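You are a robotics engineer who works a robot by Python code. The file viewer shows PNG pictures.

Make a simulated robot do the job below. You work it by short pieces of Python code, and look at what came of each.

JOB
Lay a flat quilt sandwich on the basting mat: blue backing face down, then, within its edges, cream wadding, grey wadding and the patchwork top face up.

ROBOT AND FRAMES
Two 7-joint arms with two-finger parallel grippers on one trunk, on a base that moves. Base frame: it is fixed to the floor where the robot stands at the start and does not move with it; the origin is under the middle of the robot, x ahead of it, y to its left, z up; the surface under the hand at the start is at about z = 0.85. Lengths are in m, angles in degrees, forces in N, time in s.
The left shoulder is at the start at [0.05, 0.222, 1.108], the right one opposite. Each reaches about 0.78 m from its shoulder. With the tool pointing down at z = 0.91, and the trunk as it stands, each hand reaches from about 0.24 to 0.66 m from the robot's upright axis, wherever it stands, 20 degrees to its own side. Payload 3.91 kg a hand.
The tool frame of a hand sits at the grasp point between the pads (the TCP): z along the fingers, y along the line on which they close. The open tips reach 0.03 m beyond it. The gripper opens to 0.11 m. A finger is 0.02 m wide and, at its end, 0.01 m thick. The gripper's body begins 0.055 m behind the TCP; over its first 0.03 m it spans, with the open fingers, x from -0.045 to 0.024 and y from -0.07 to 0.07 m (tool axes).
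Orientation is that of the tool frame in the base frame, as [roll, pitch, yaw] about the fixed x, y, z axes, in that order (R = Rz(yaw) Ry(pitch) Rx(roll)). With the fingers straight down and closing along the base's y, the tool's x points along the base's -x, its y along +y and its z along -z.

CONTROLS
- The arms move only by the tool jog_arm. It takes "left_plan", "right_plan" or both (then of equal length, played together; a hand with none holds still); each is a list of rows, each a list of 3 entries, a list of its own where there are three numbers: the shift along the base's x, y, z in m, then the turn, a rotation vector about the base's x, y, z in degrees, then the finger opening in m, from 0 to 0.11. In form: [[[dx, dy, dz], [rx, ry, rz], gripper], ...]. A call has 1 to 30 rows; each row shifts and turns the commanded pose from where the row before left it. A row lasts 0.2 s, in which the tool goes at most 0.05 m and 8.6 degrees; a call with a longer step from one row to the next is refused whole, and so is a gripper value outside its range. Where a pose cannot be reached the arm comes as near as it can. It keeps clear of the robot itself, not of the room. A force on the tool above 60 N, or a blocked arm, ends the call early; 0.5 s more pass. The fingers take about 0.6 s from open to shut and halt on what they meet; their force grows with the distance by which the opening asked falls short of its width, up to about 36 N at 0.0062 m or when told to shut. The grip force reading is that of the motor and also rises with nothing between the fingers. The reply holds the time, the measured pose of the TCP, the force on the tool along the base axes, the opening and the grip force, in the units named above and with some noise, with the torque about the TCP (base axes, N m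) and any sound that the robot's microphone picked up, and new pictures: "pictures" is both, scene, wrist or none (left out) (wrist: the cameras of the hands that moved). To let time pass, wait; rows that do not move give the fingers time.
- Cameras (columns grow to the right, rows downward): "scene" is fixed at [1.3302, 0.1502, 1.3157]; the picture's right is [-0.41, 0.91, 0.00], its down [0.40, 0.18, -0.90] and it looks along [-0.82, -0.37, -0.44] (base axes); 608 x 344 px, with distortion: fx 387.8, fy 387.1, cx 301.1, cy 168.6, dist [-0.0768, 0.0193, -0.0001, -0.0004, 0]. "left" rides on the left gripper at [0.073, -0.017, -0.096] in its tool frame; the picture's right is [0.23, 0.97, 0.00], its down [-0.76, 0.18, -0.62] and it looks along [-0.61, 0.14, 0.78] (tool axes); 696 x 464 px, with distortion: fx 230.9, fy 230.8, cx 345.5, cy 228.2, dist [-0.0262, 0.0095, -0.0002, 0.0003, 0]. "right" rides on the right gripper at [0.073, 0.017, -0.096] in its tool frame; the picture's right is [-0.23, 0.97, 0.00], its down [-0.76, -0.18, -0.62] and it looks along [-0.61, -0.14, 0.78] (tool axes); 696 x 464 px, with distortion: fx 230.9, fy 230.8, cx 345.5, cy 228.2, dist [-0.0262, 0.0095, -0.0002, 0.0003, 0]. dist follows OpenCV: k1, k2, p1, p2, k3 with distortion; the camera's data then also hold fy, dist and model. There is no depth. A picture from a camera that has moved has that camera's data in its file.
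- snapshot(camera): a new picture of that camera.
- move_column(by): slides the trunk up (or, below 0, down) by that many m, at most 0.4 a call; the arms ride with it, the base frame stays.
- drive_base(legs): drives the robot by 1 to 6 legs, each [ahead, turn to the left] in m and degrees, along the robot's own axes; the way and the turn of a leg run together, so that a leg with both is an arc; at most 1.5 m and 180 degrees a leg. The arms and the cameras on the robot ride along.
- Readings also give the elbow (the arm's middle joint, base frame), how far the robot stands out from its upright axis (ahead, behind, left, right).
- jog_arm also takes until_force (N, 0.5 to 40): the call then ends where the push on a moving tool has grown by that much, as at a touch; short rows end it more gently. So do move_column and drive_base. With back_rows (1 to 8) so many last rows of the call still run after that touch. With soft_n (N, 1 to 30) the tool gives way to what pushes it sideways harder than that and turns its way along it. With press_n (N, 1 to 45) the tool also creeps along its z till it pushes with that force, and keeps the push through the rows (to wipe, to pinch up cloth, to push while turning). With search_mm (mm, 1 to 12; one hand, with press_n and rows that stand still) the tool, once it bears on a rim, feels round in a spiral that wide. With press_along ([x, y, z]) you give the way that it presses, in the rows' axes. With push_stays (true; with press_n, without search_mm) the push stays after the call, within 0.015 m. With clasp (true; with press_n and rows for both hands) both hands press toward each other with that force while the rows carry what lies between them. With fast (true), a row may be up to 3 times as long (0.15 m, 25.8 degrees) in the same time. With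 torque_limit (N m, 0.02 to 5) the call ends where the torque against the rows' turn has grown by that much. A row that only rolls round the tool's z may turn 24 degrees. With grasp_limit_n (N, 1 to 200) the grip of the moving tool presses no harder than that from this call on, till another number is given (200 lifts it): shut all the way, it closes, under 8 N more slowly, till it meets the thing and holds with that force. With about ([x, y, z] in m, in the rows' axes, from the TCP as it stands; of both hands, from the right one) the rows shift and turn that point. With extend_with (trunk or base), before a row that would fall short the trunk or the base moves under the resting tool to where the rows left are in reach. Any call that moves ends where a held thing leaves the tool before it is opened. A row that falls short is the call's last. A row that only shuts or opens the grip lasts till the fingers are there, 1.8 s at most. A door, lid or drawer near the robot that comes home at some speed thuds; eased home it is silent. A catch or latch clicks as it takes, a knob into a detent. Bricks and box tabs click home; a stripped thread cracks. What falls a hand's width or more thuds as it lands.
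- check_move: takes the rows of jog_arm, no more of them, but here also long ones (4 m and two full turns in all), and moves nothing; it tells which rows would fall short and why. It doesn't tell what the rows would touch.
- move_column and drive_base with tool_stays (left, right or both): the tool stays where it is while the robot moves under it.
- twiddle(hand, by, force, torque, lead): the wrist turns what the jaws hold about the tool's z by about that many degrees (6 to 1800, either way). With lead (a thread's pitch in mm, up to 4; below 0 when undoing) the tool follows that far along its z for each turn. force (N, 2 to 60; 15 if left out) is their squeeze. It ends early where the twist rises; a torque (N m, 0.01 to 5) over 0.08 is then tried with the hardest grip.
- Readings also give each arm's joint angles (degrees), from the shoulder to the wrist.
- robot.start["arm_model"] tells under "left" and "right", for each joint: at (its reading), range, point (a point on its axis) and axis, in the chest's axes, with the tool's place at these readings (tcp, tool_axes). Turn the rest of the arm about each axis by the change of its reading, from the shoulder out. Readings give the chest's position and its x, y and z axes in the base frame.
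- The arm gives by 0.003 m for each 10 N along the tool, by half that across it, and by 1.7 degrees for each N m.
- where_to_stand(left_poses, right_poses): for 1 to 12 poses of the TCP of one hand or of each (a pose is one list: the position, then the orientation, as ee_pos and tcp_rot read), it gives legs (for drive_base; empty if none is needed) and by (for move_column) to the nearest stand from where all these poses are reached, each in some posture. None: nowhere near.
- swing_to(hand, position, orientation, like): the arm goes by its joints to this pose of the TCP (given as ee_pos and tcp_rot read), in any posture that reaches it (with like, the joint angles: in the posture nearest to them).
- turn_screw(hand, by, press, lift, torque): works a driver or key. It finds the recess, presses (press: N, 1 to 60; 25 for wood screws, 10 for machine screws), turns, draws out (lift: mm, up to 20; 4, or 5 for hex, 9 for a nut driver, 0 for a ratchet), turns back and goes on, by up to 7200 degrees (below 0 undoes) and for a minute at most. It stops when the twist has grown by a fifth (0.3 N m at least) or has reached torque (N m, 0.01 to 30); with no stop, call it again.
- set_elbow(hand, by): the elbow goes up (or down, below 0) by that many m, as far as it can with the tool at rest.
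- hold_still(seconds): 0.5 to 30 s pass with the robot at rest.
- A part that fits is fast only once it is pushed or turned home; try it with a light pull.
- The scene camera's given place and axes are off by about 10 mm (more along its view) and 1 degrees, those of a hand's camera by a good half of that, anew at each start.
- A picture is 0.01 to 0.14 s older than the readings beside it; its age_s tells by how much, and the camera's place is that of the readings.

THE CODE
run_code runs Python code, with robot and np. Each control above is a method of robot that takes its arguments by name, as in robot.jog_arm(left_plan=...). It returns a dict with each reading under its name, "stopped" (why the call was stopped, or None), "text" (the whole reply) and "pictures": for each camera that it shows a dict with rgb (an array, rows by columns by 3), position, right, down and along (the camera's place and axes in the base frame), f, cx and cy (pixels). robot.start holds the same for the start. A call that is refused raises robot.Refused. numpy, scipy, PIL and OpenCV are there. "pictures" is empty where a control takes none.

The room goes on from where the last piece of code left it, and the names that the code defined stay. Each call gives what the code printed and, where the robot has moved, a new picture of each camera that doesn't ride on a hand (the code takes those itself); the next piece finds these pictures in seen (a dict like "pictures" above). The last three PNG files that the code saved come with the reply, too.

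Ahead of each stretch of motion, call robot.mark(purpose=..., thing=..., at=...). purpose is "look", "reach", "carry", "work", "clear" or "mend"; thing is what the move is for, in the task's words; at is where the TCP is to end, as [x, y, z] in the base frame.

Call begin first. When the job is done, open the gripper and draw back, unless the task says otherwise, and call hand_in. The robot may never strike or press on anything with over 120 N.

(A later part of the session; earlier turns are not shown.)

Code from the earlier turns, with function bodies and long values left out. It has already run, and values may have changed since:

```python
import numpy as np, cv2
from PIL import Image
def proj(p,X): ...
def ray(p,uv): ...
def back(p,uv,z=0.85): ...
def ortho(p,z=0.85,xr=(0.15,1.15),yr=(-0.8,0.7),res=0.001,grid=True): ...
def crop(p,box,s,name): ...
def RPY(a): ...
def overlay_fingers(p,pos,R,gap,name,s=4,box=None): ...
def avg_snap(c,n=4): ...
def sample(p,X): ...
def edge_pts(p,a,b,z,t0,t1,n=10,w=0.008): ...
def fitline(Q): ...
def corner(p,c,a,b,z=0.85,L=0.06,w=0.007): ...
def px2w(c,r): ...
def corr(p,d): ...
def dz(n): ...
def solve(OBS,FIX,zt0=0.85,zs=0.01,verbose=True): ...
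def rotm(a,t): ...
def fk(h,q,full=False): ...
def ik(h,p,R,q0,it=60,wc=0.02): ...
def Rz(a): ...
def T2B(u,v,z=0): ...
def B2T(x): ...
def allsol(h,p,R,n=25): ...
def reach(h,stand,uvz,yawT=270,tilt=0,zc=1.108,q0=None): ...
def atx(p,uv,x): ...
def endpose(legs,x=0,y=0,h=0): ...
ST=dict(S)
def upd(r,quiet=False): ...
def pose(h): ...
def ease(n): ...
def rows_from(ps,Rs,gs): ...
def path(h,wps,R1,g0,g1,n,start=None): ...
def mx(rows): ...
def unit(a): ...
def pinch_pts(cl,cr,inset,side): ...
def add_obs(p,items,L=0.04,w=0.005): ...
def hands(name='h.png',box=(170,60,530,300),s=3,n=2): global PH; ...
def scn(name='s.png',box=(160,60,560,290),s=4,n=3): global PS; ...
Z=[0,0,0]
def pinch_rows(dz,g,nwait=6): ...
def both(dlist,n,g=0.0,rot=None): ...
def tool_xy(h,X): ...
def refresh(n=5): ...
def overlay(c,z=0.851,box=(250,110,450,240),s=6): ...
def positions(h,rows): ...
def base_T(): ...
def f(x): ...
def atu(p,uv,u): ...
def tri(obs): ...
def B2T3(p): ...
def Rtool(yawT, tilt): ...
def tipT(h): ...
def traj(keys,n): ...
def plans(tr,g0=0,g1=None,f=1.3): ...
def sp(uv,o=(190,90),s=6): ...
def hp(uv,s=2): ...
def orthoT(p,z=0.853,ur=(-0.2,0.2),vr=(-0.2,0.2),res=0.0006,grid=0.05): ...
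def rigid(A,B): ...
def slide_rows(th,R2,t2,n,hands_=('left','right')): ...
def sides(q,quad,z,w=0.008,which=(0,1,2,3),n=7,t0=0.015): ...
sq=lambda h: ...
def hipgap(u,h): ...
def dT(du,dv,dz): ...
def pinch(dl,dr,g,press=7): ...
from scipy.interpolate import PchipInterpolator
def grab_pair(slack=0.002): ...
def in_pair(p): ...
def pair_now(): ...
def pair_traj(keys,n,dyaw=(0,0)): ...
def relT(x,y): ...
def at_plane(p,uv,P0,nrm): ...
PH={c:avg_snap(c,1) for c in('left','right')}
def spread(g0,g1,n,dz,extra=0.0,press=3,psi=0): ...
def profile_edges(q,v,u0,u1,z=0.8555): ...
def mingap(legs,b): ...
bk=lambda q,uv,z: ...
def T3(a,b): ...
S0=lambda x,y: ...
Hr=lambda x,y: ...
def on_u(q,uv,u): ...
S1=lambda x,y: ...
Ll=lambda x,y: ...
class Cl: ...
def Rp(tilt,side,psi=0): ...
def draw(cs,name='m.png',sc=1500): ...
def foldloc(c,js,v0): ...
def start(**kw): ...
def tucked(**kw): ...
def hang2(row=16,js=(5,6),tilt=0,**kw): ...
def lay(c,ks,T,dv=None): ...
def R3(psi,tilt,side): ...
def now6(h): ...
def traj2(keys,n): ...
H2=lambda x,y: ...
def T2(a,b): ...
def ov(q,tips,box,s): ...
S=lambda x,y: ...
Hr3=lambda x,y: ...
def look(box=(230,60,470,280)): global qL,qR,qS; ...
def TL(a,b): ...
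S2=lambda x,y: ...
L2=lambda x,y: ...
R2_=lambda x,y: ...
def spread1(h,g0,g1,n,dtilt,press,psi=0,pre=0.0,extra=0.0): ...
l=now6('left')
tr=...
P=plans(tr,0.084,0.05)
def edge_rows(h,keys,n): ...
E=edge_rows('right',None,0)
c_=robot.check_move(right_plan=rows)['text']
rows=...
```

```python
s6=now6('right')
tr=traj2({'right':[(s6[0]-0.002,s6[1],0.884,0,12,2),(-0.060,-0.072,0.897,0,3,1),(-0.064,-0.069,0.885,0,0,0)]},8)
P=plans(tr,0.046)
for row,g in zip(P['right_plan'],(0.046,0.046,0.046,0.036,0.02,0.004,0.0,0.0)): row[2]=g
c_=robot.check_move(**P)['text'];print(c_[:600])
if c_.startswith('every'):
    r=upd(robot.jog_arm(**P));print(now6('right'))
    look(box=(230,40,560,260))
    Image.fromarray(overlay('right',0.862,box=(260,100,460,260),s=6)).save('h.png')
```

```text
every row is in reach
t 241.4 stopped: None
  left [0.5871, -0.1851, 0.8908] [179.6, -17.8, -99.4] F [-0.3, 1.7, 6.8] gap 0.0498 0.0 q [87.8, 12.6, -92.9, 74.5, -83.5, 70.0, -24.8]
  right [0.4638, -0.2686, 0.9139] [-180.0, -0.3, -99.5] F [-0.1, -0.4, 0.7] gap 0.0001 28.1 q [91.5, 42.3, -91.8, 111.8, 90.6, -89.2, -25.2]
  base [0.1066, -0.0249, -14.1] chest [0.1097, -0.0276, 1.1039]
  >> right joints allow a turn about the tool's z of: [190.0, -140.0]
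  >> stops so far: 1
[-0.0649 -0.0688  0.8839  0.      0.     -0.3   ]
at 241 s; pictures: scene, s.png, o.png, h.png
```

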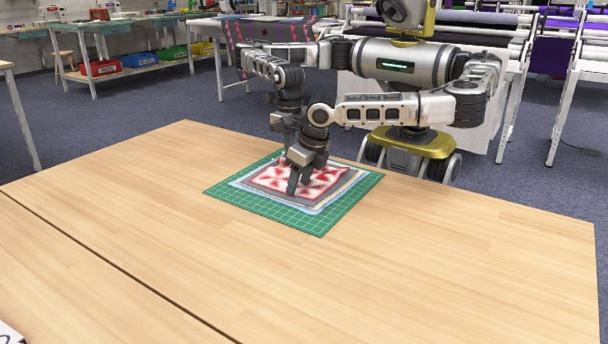

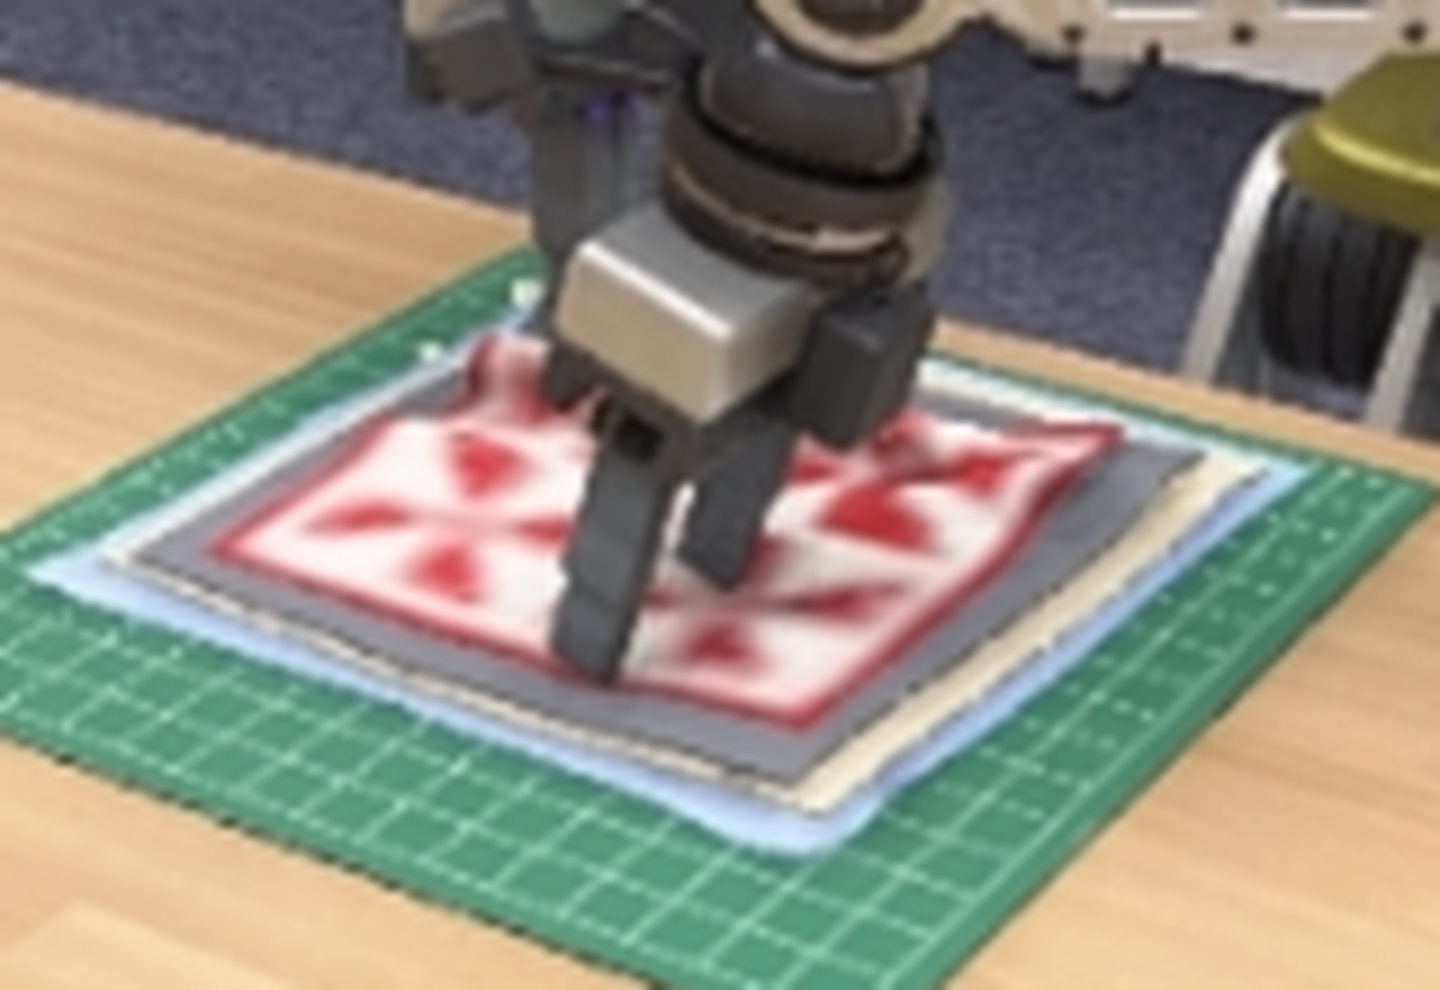

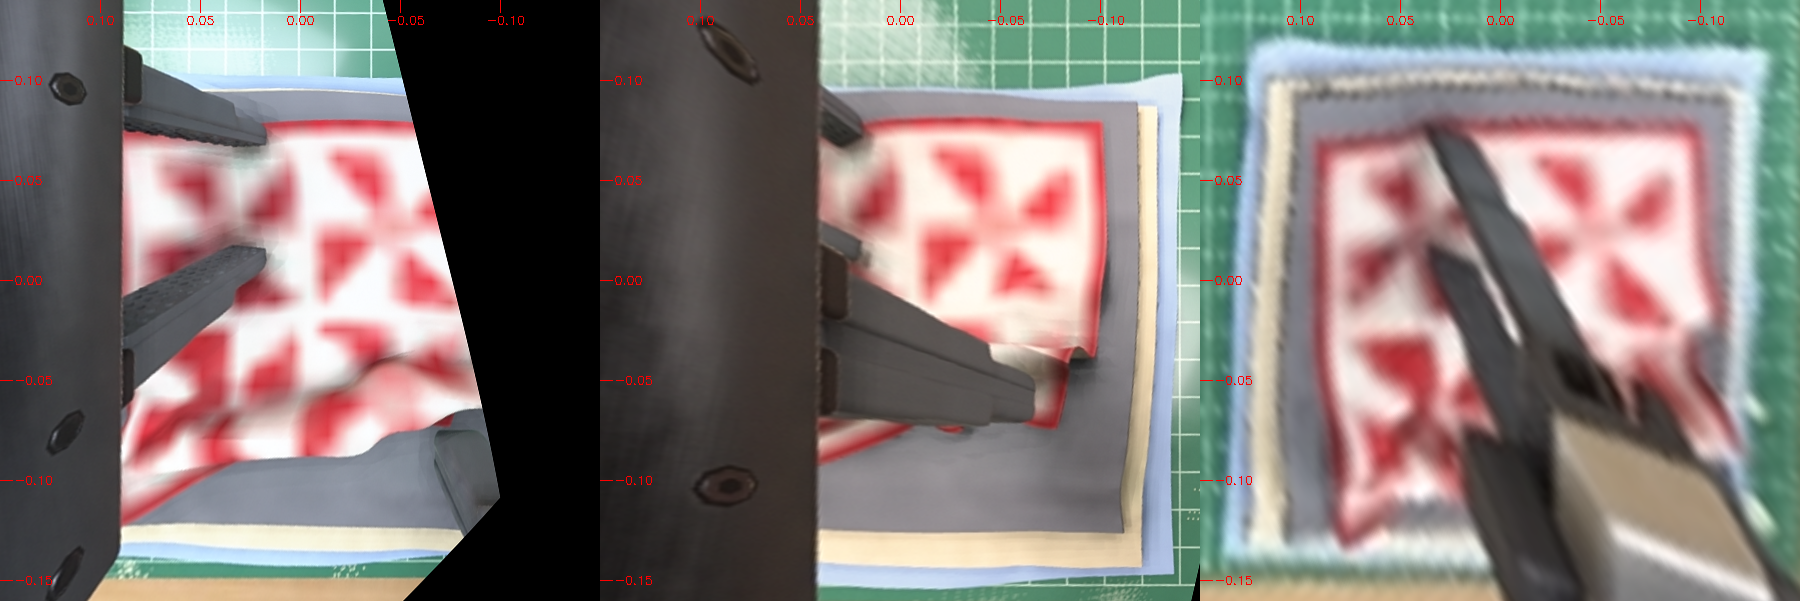

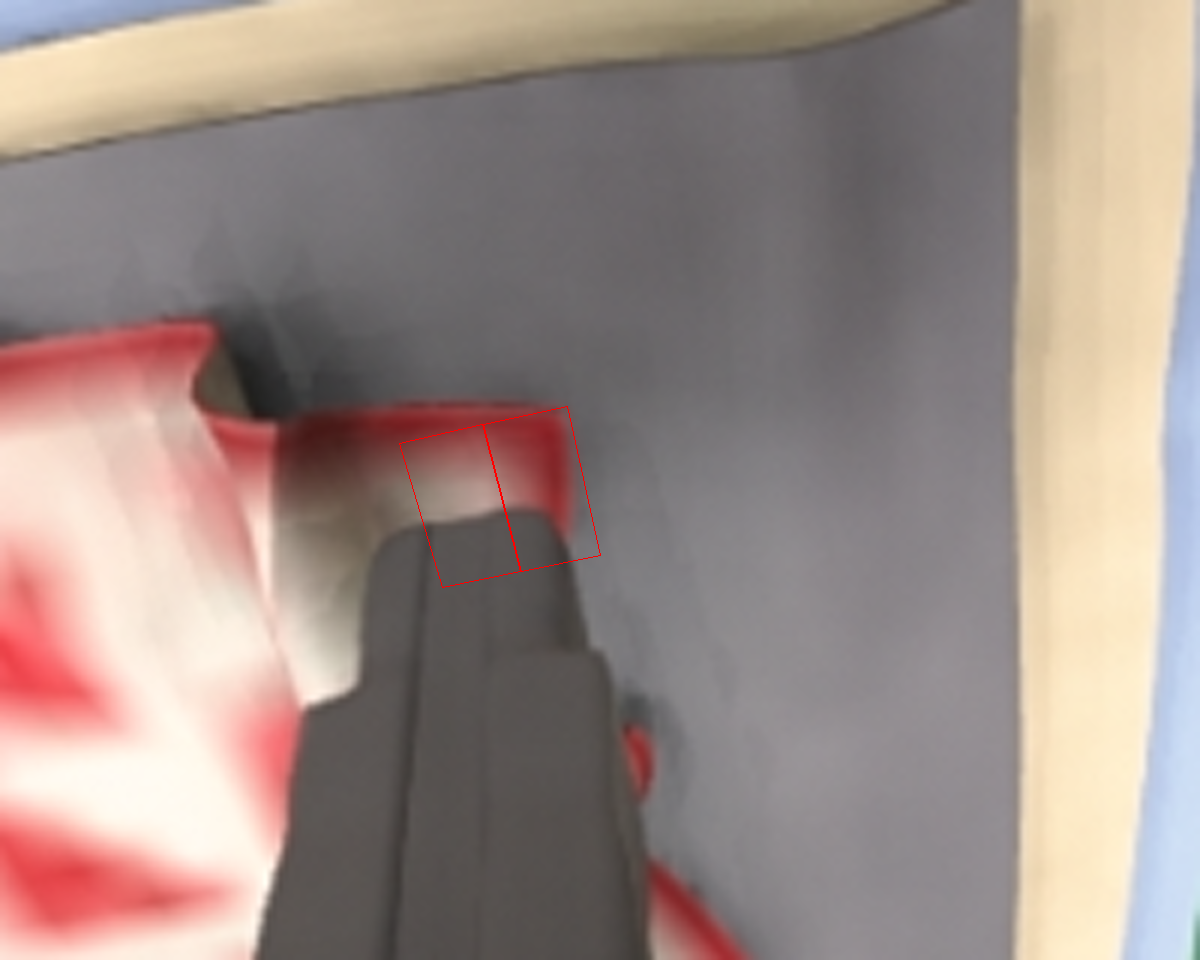

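```python
tr=traj2({'right':[(-0.0555,-0.068,0.866,0,0,0)]},3)
r=upd(robot.jog_arm(**plans(tr,0)),True)
d=dT(-0.0040,-0.0021,0)
rows=[[dT(0,0,-0.002),Z,0.0]]+[[Z,Z,0.0]]*3+[[d,Z,0.0]]*8+[[Z,Z,0.0]]*2
r=upd(robot.jog_arm(right_plan=rows,press_n=1.2));print(now6('right'),r.get('right_mean force'))
look(box=(230,40,560,260))
```

```text
t 245.3 stopped: None
  left [0.587, -0.1851, 0.8908] [179.6, -17.8, -99.4] F [0.0, 0.9, 5.6] gap 0.0498 0.1 q [87.8, 12.6, -92.9, 74.5, -83.5, 70.0, -24.8]
  right [0.4389, -0.281, 0.8919] [180.0, 0.0, -99.4] F [0.6, 1.6, 0.8] gap 0.0001 28.3 q [88.5, 47.4, -92.8, 117.5, 87.4, -87.0, -24.6]
  base [0.1066, -0.0249, -14.1] chest [0.1097, -0.0275, 1.1039]
  >> right joints allow a turn about the tool's z of: [190.0, -140.0]
  >> stops so far: 1
[-0.0874 -0.085   0.8619  0.1    -0.      0.    ] [0.85, 0.22, 1.16]
at 245 s; pictures: scene, h.png, s.png, o.png
```

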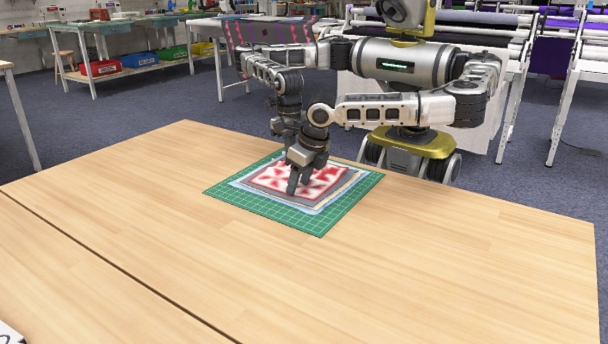

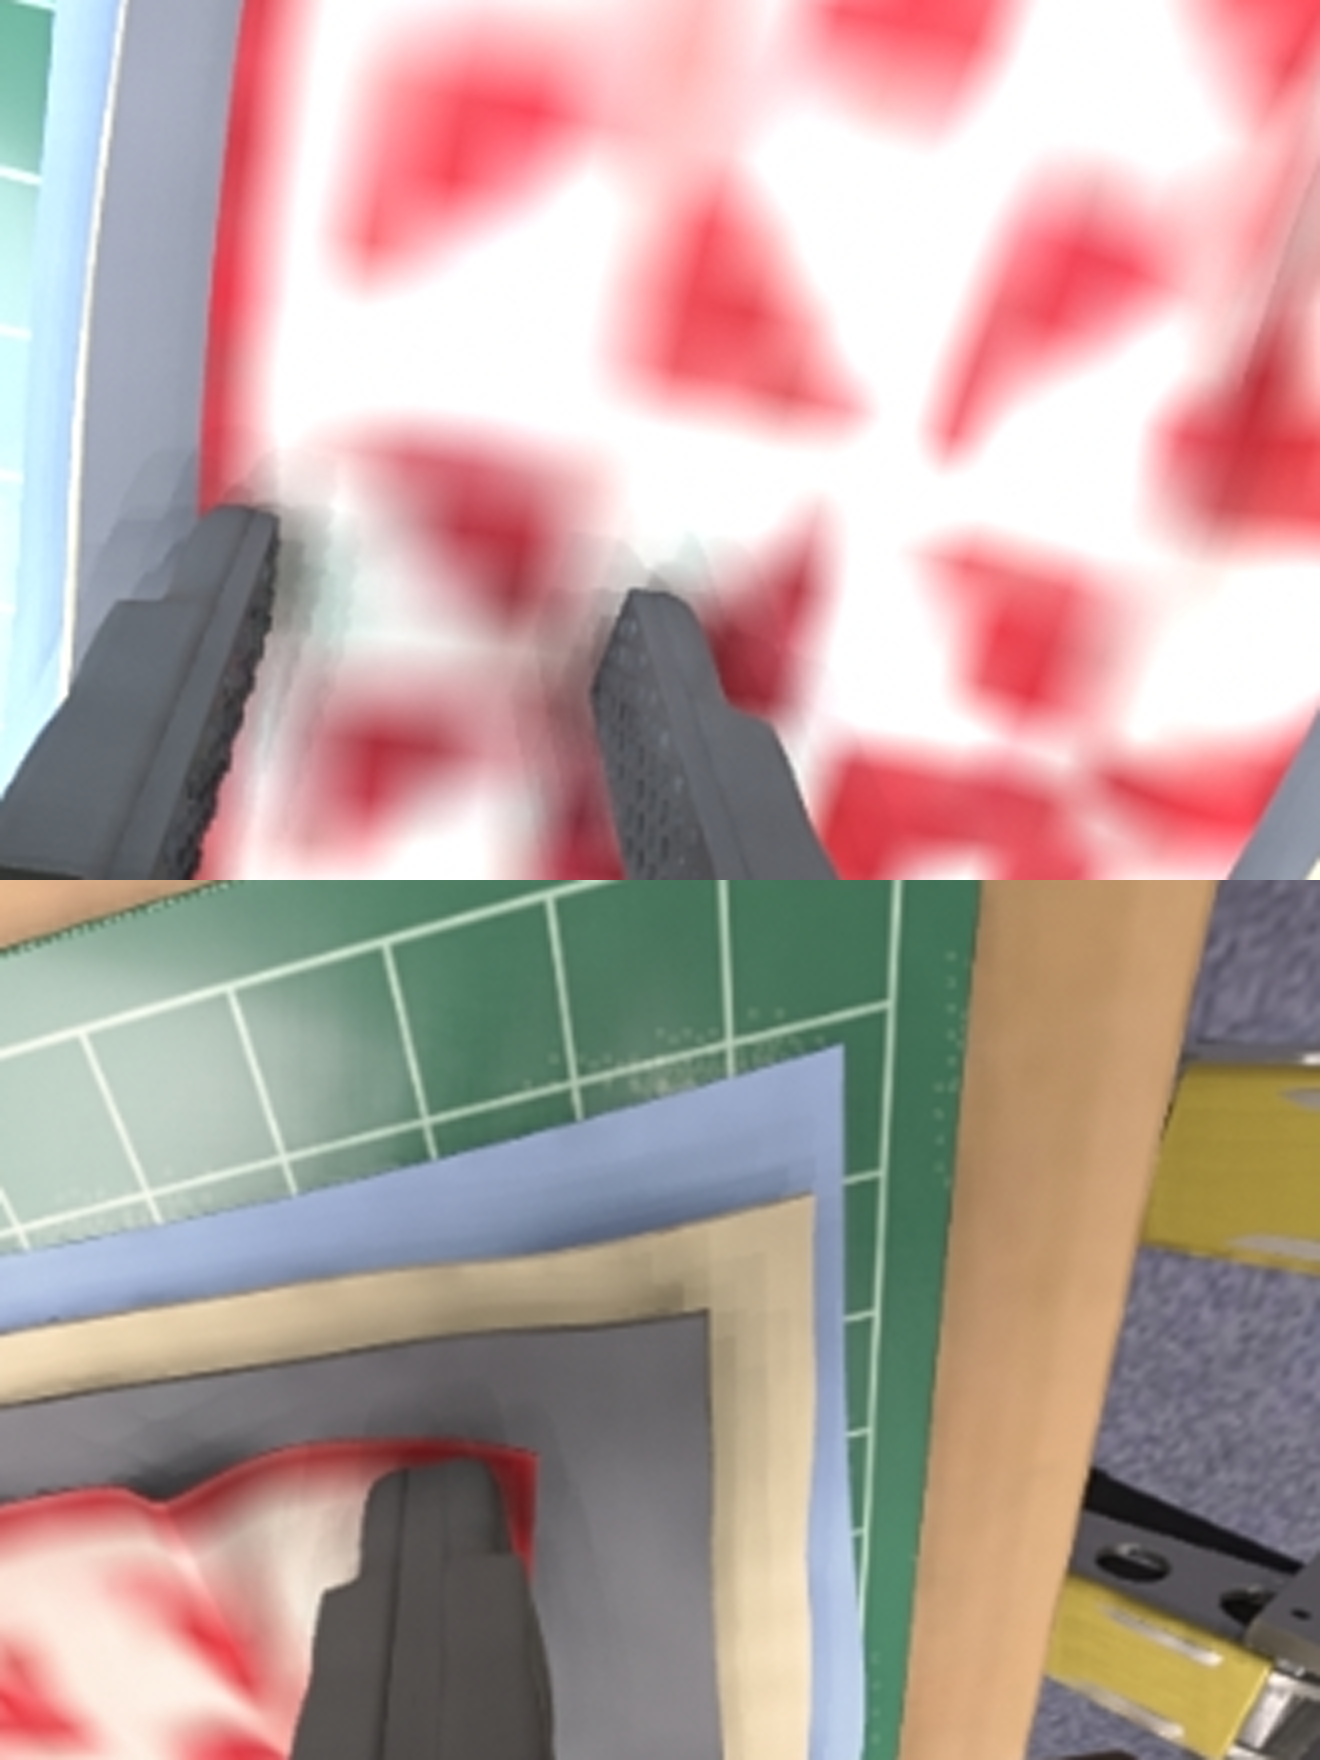

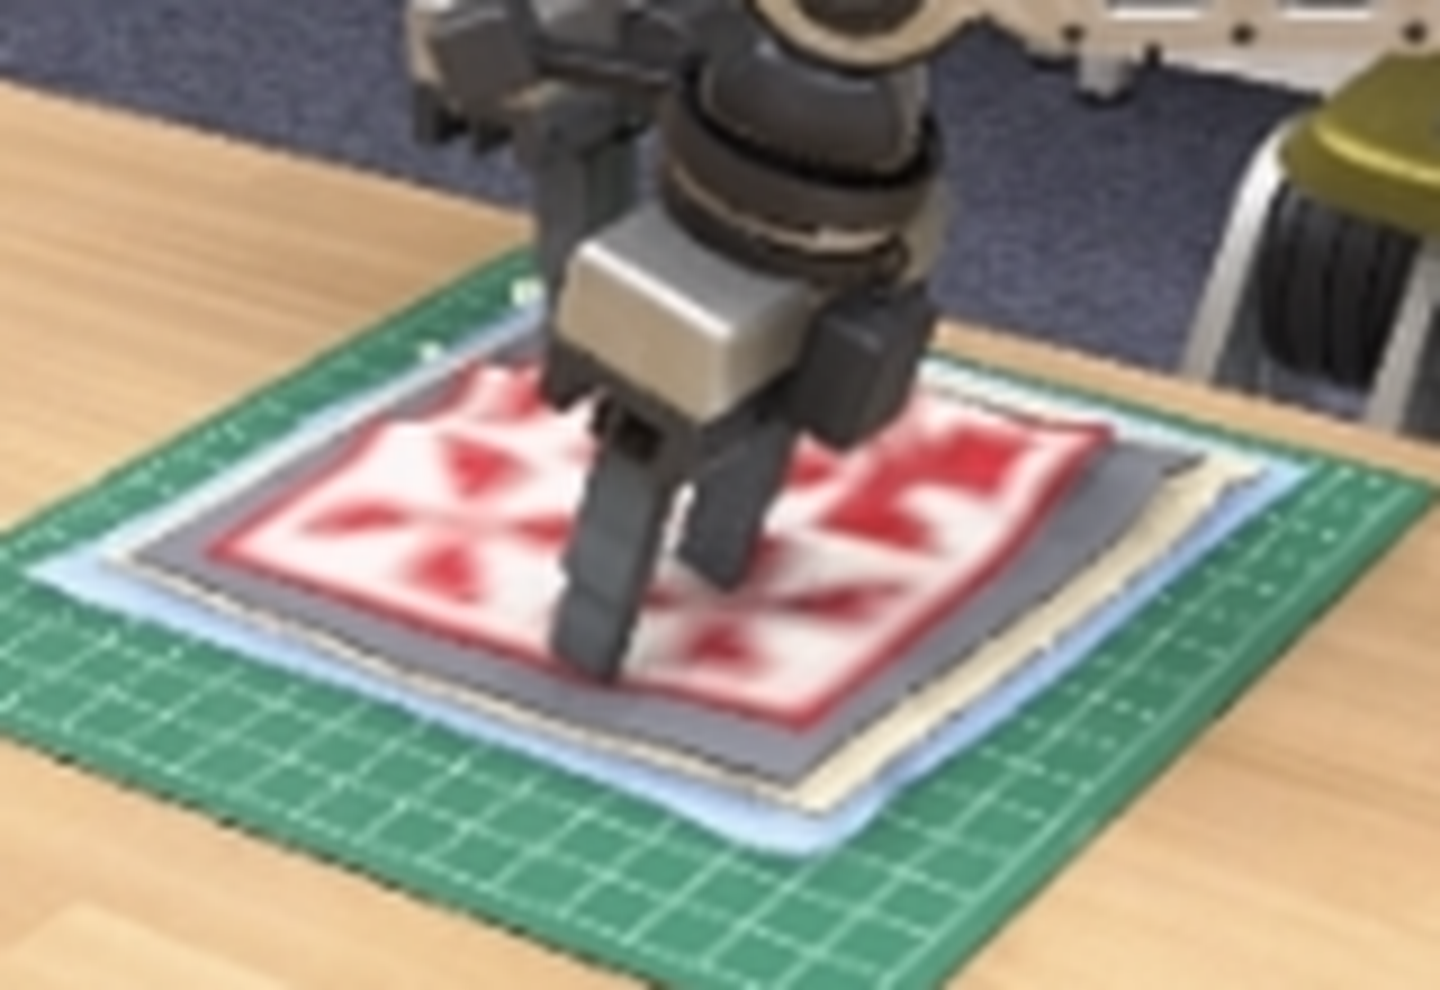

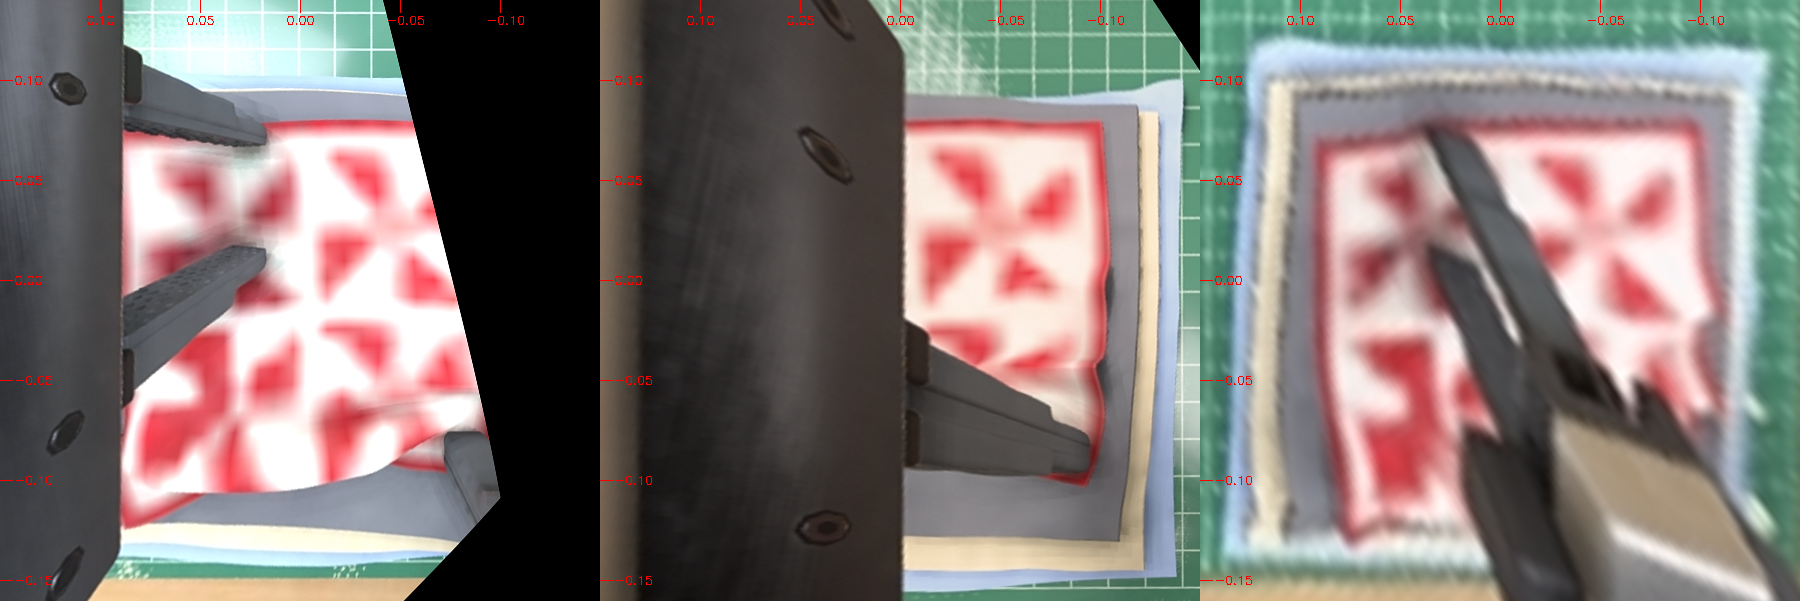

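```python
d=dT(-0.0036,-0.0024,0)
rows=[[d,Z,0.0]]*4+[[Z,Z,0.0]]*2
r=upd(robot.jog_arm(right_plan=rows,press_n=1.2));print(now6('right'),r.get('right_mean force'))
look(box=(230,40,600,300))
```

```text
t 246.8 stopped: None
  left [0.587, -0.1851, 0.8908] [179.6, -17.8, -99.4] F [-0.6, 1.9, 7.4] gap 0.0498 0.2 q [87.8, 12.6, -92.9, 74.5, -83.5, 70.0, -24.8]
  right [0.4234, -0.2882, 0.8923] [180.0, 0.0, -99.4] F [0.2, -0.5, 1.6] gap 0.0001 27.7 q [88.3, 50.6, -92.7, 121.0, 87.1, -87.1, -24.3]
  base [0.1066, -0.0249, -14.1] chest [0.1097, -0.0275, 1.1039]
  >> right joints allow a turn about the tool's z of: [190.0, -140.0]
  >> stops so far: 1
[-0.1015 -0.0947  0.8623  0.1    -0.      0.    ] [0.82, -0.07, 1.51]
at 247 s; pictures: scene, s.png, o.png
```

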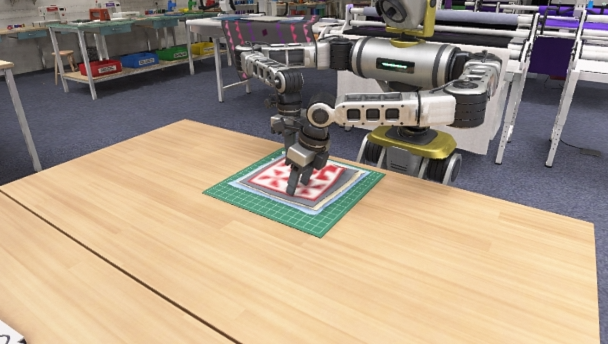

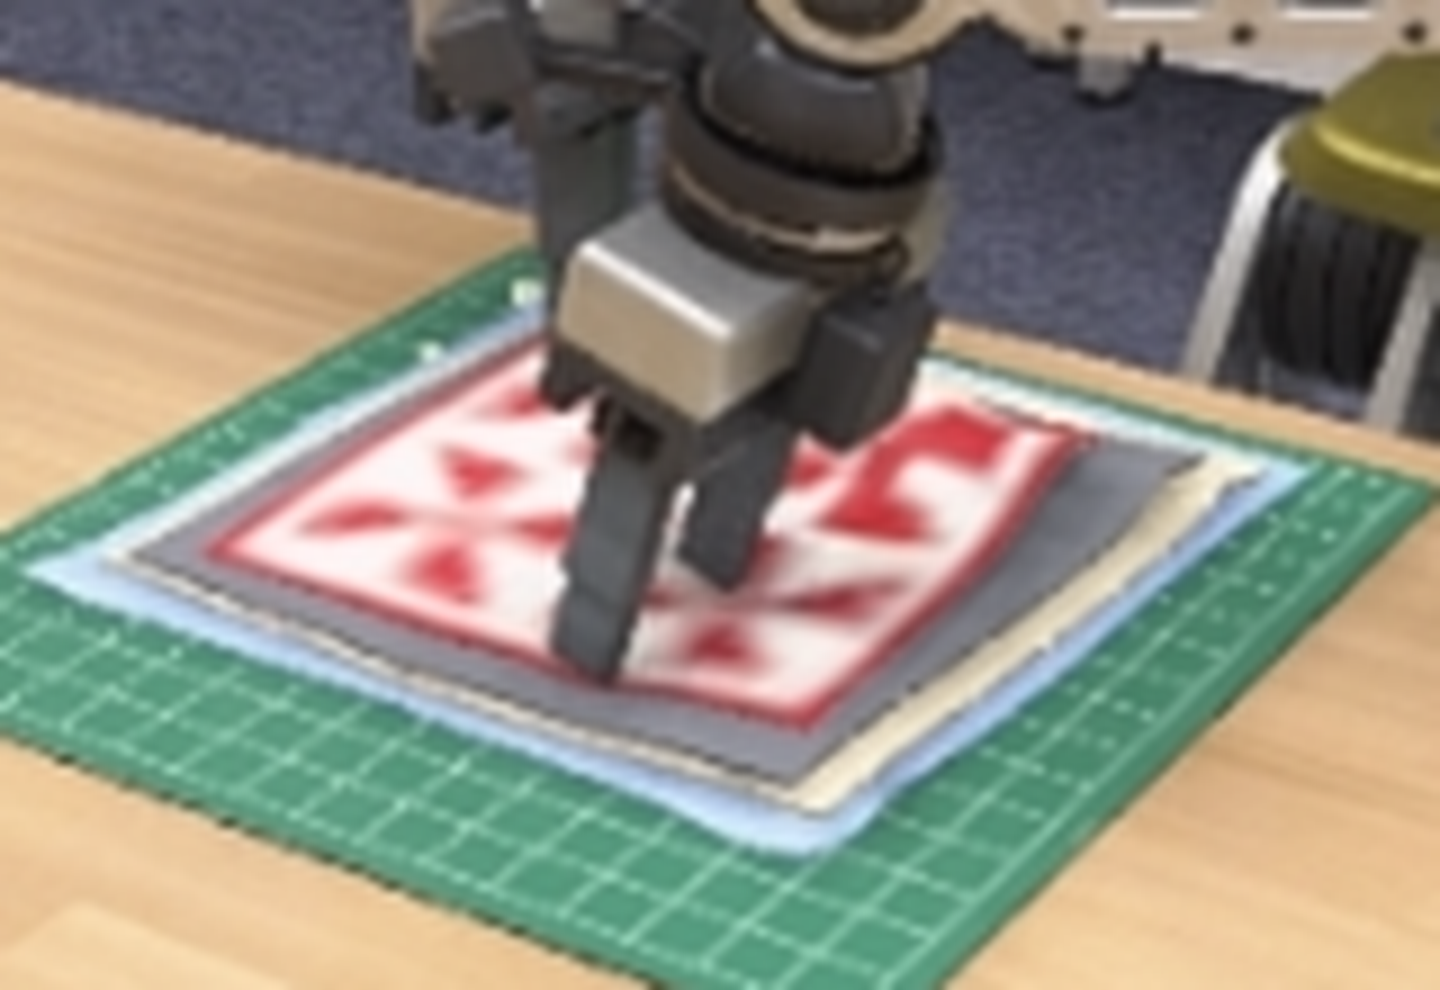

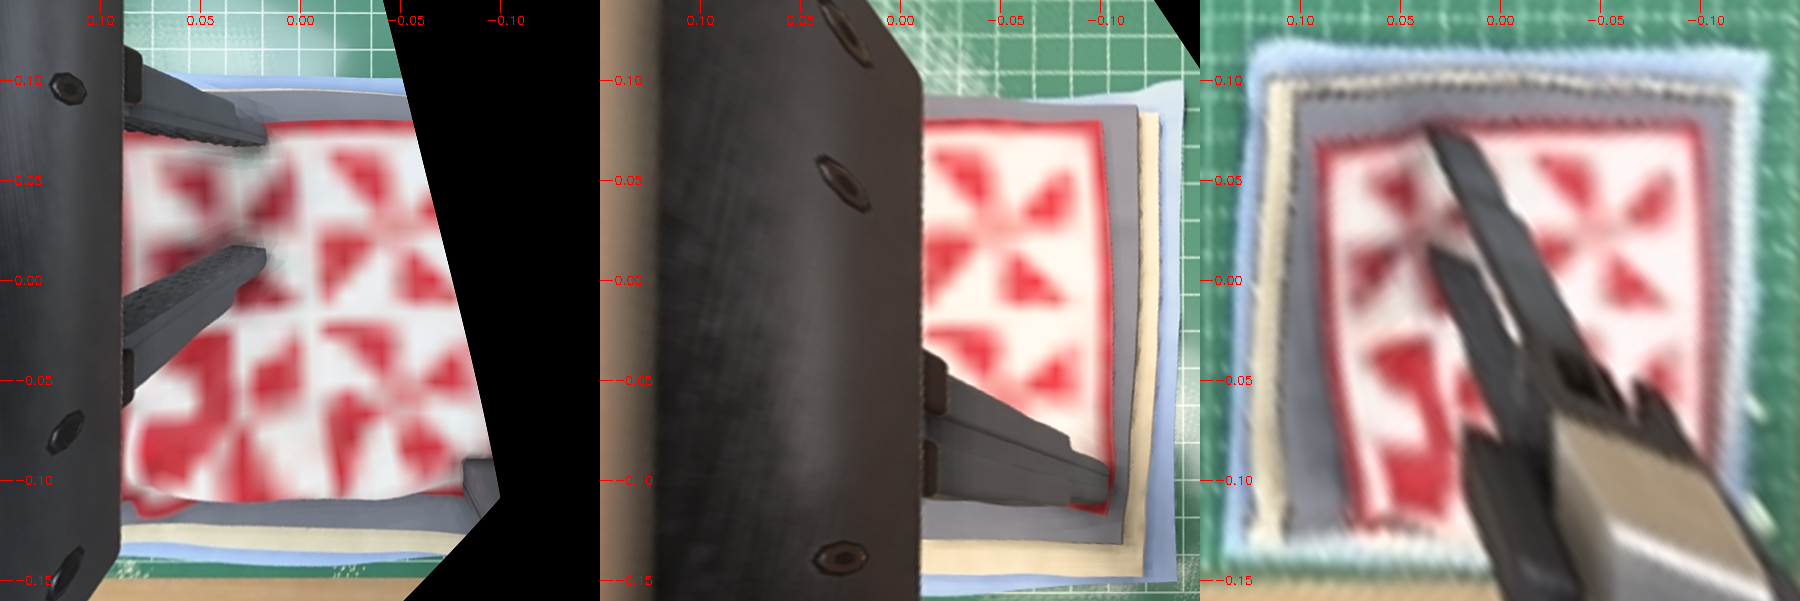

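```python
hands(n=3)
crop(PH['left'],(400,0,640,330),4,'l.png')
crop(PH['right'],(200,100,560,330),4,'h.png')
```

```text
at 247 s; pictures: l.png, h.png
```

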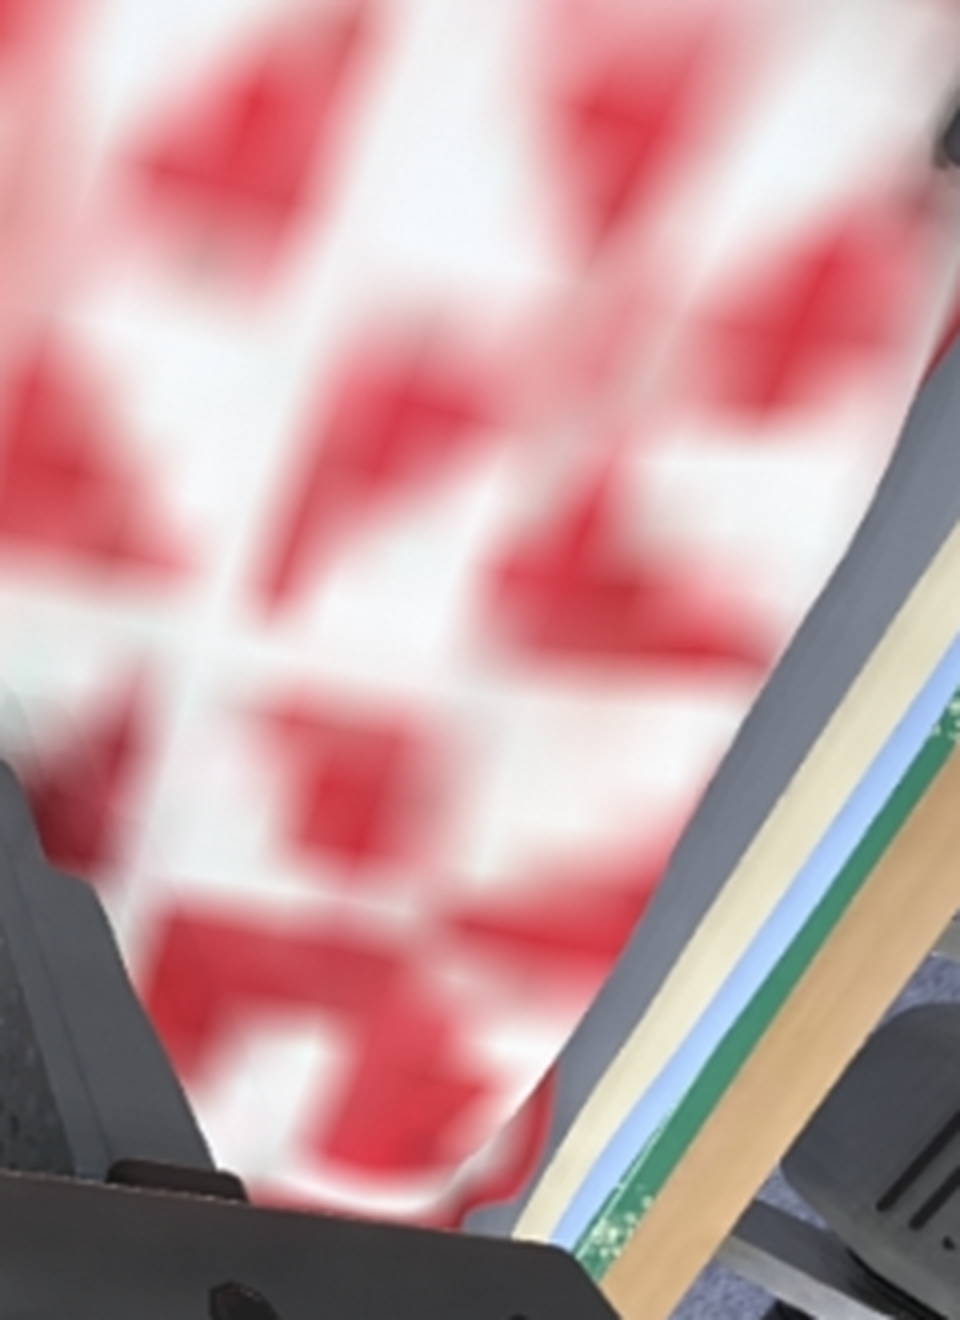

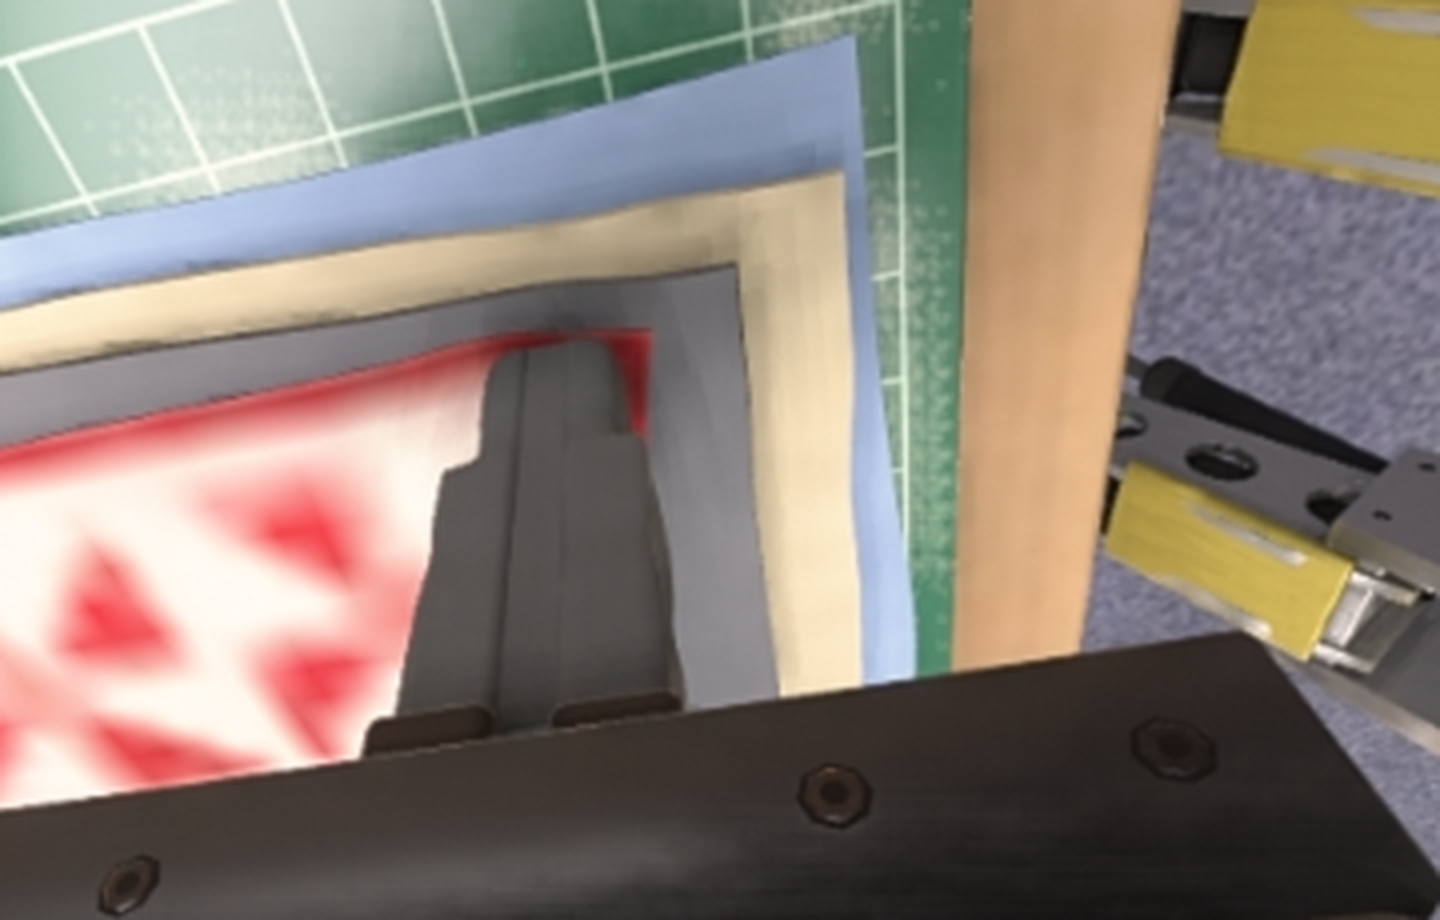

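```python
s6=now6('right')
tr=traj2({'right':[(s6[0],s6[1],0.876,0,1,0),(-0.115,-0.06,0.897,0,8,0),(-0.130,-0.005,0.893,0,14,0)]},9)
P=plans(tr,0);c_=robot.check_move(**P)['text'];print(c_[:800])
if c_.startswith('every'):
    robot.mark(purpose='reach',thing='patchwork top, ridge along the near edge',at=T2B(-0.137,-0.005,0.922).round(3).tolist())
    r=upd(robot.jog_arm(**P));print(now6('right'))
    look(box=(230,40,600,300))
    crop(PH['right'],(180,0,500,330),4,'h.png')
```

```text
every row is in reach
t 249.0 stopped: None
  left [0.587, -0.1852, 0.8908] [179.6, -17.8, -99.4] F [1.1, 1.2, 5.5] gap 0.0498 0.0 q [87.8, 12.6, -92.9, 74.5, -83.5, 70.0, -24.8]
  right [0.403, -0.1931, 0.9224] [-166.1, 0.2, -99.7] F [-0.4, 0.1, 0.3] gap 0.0001 27.7 q [91.1, 36.0, -90.7, 134.6, 76.8, -90.3, 4.1]
  base [0.1066, -0.0249, -14.1] chest [0.1097, -0.0276, 1.1039]
  >> right joints allow a turn about the tool's z of: [170.0, -180.0]
  >> stops so far: 1
[-0.1302 -0.0042  0.8933 -0.2    13.9     0.2   ]
at 249 s; pictures: scene, s.png, o.png, h.png
```

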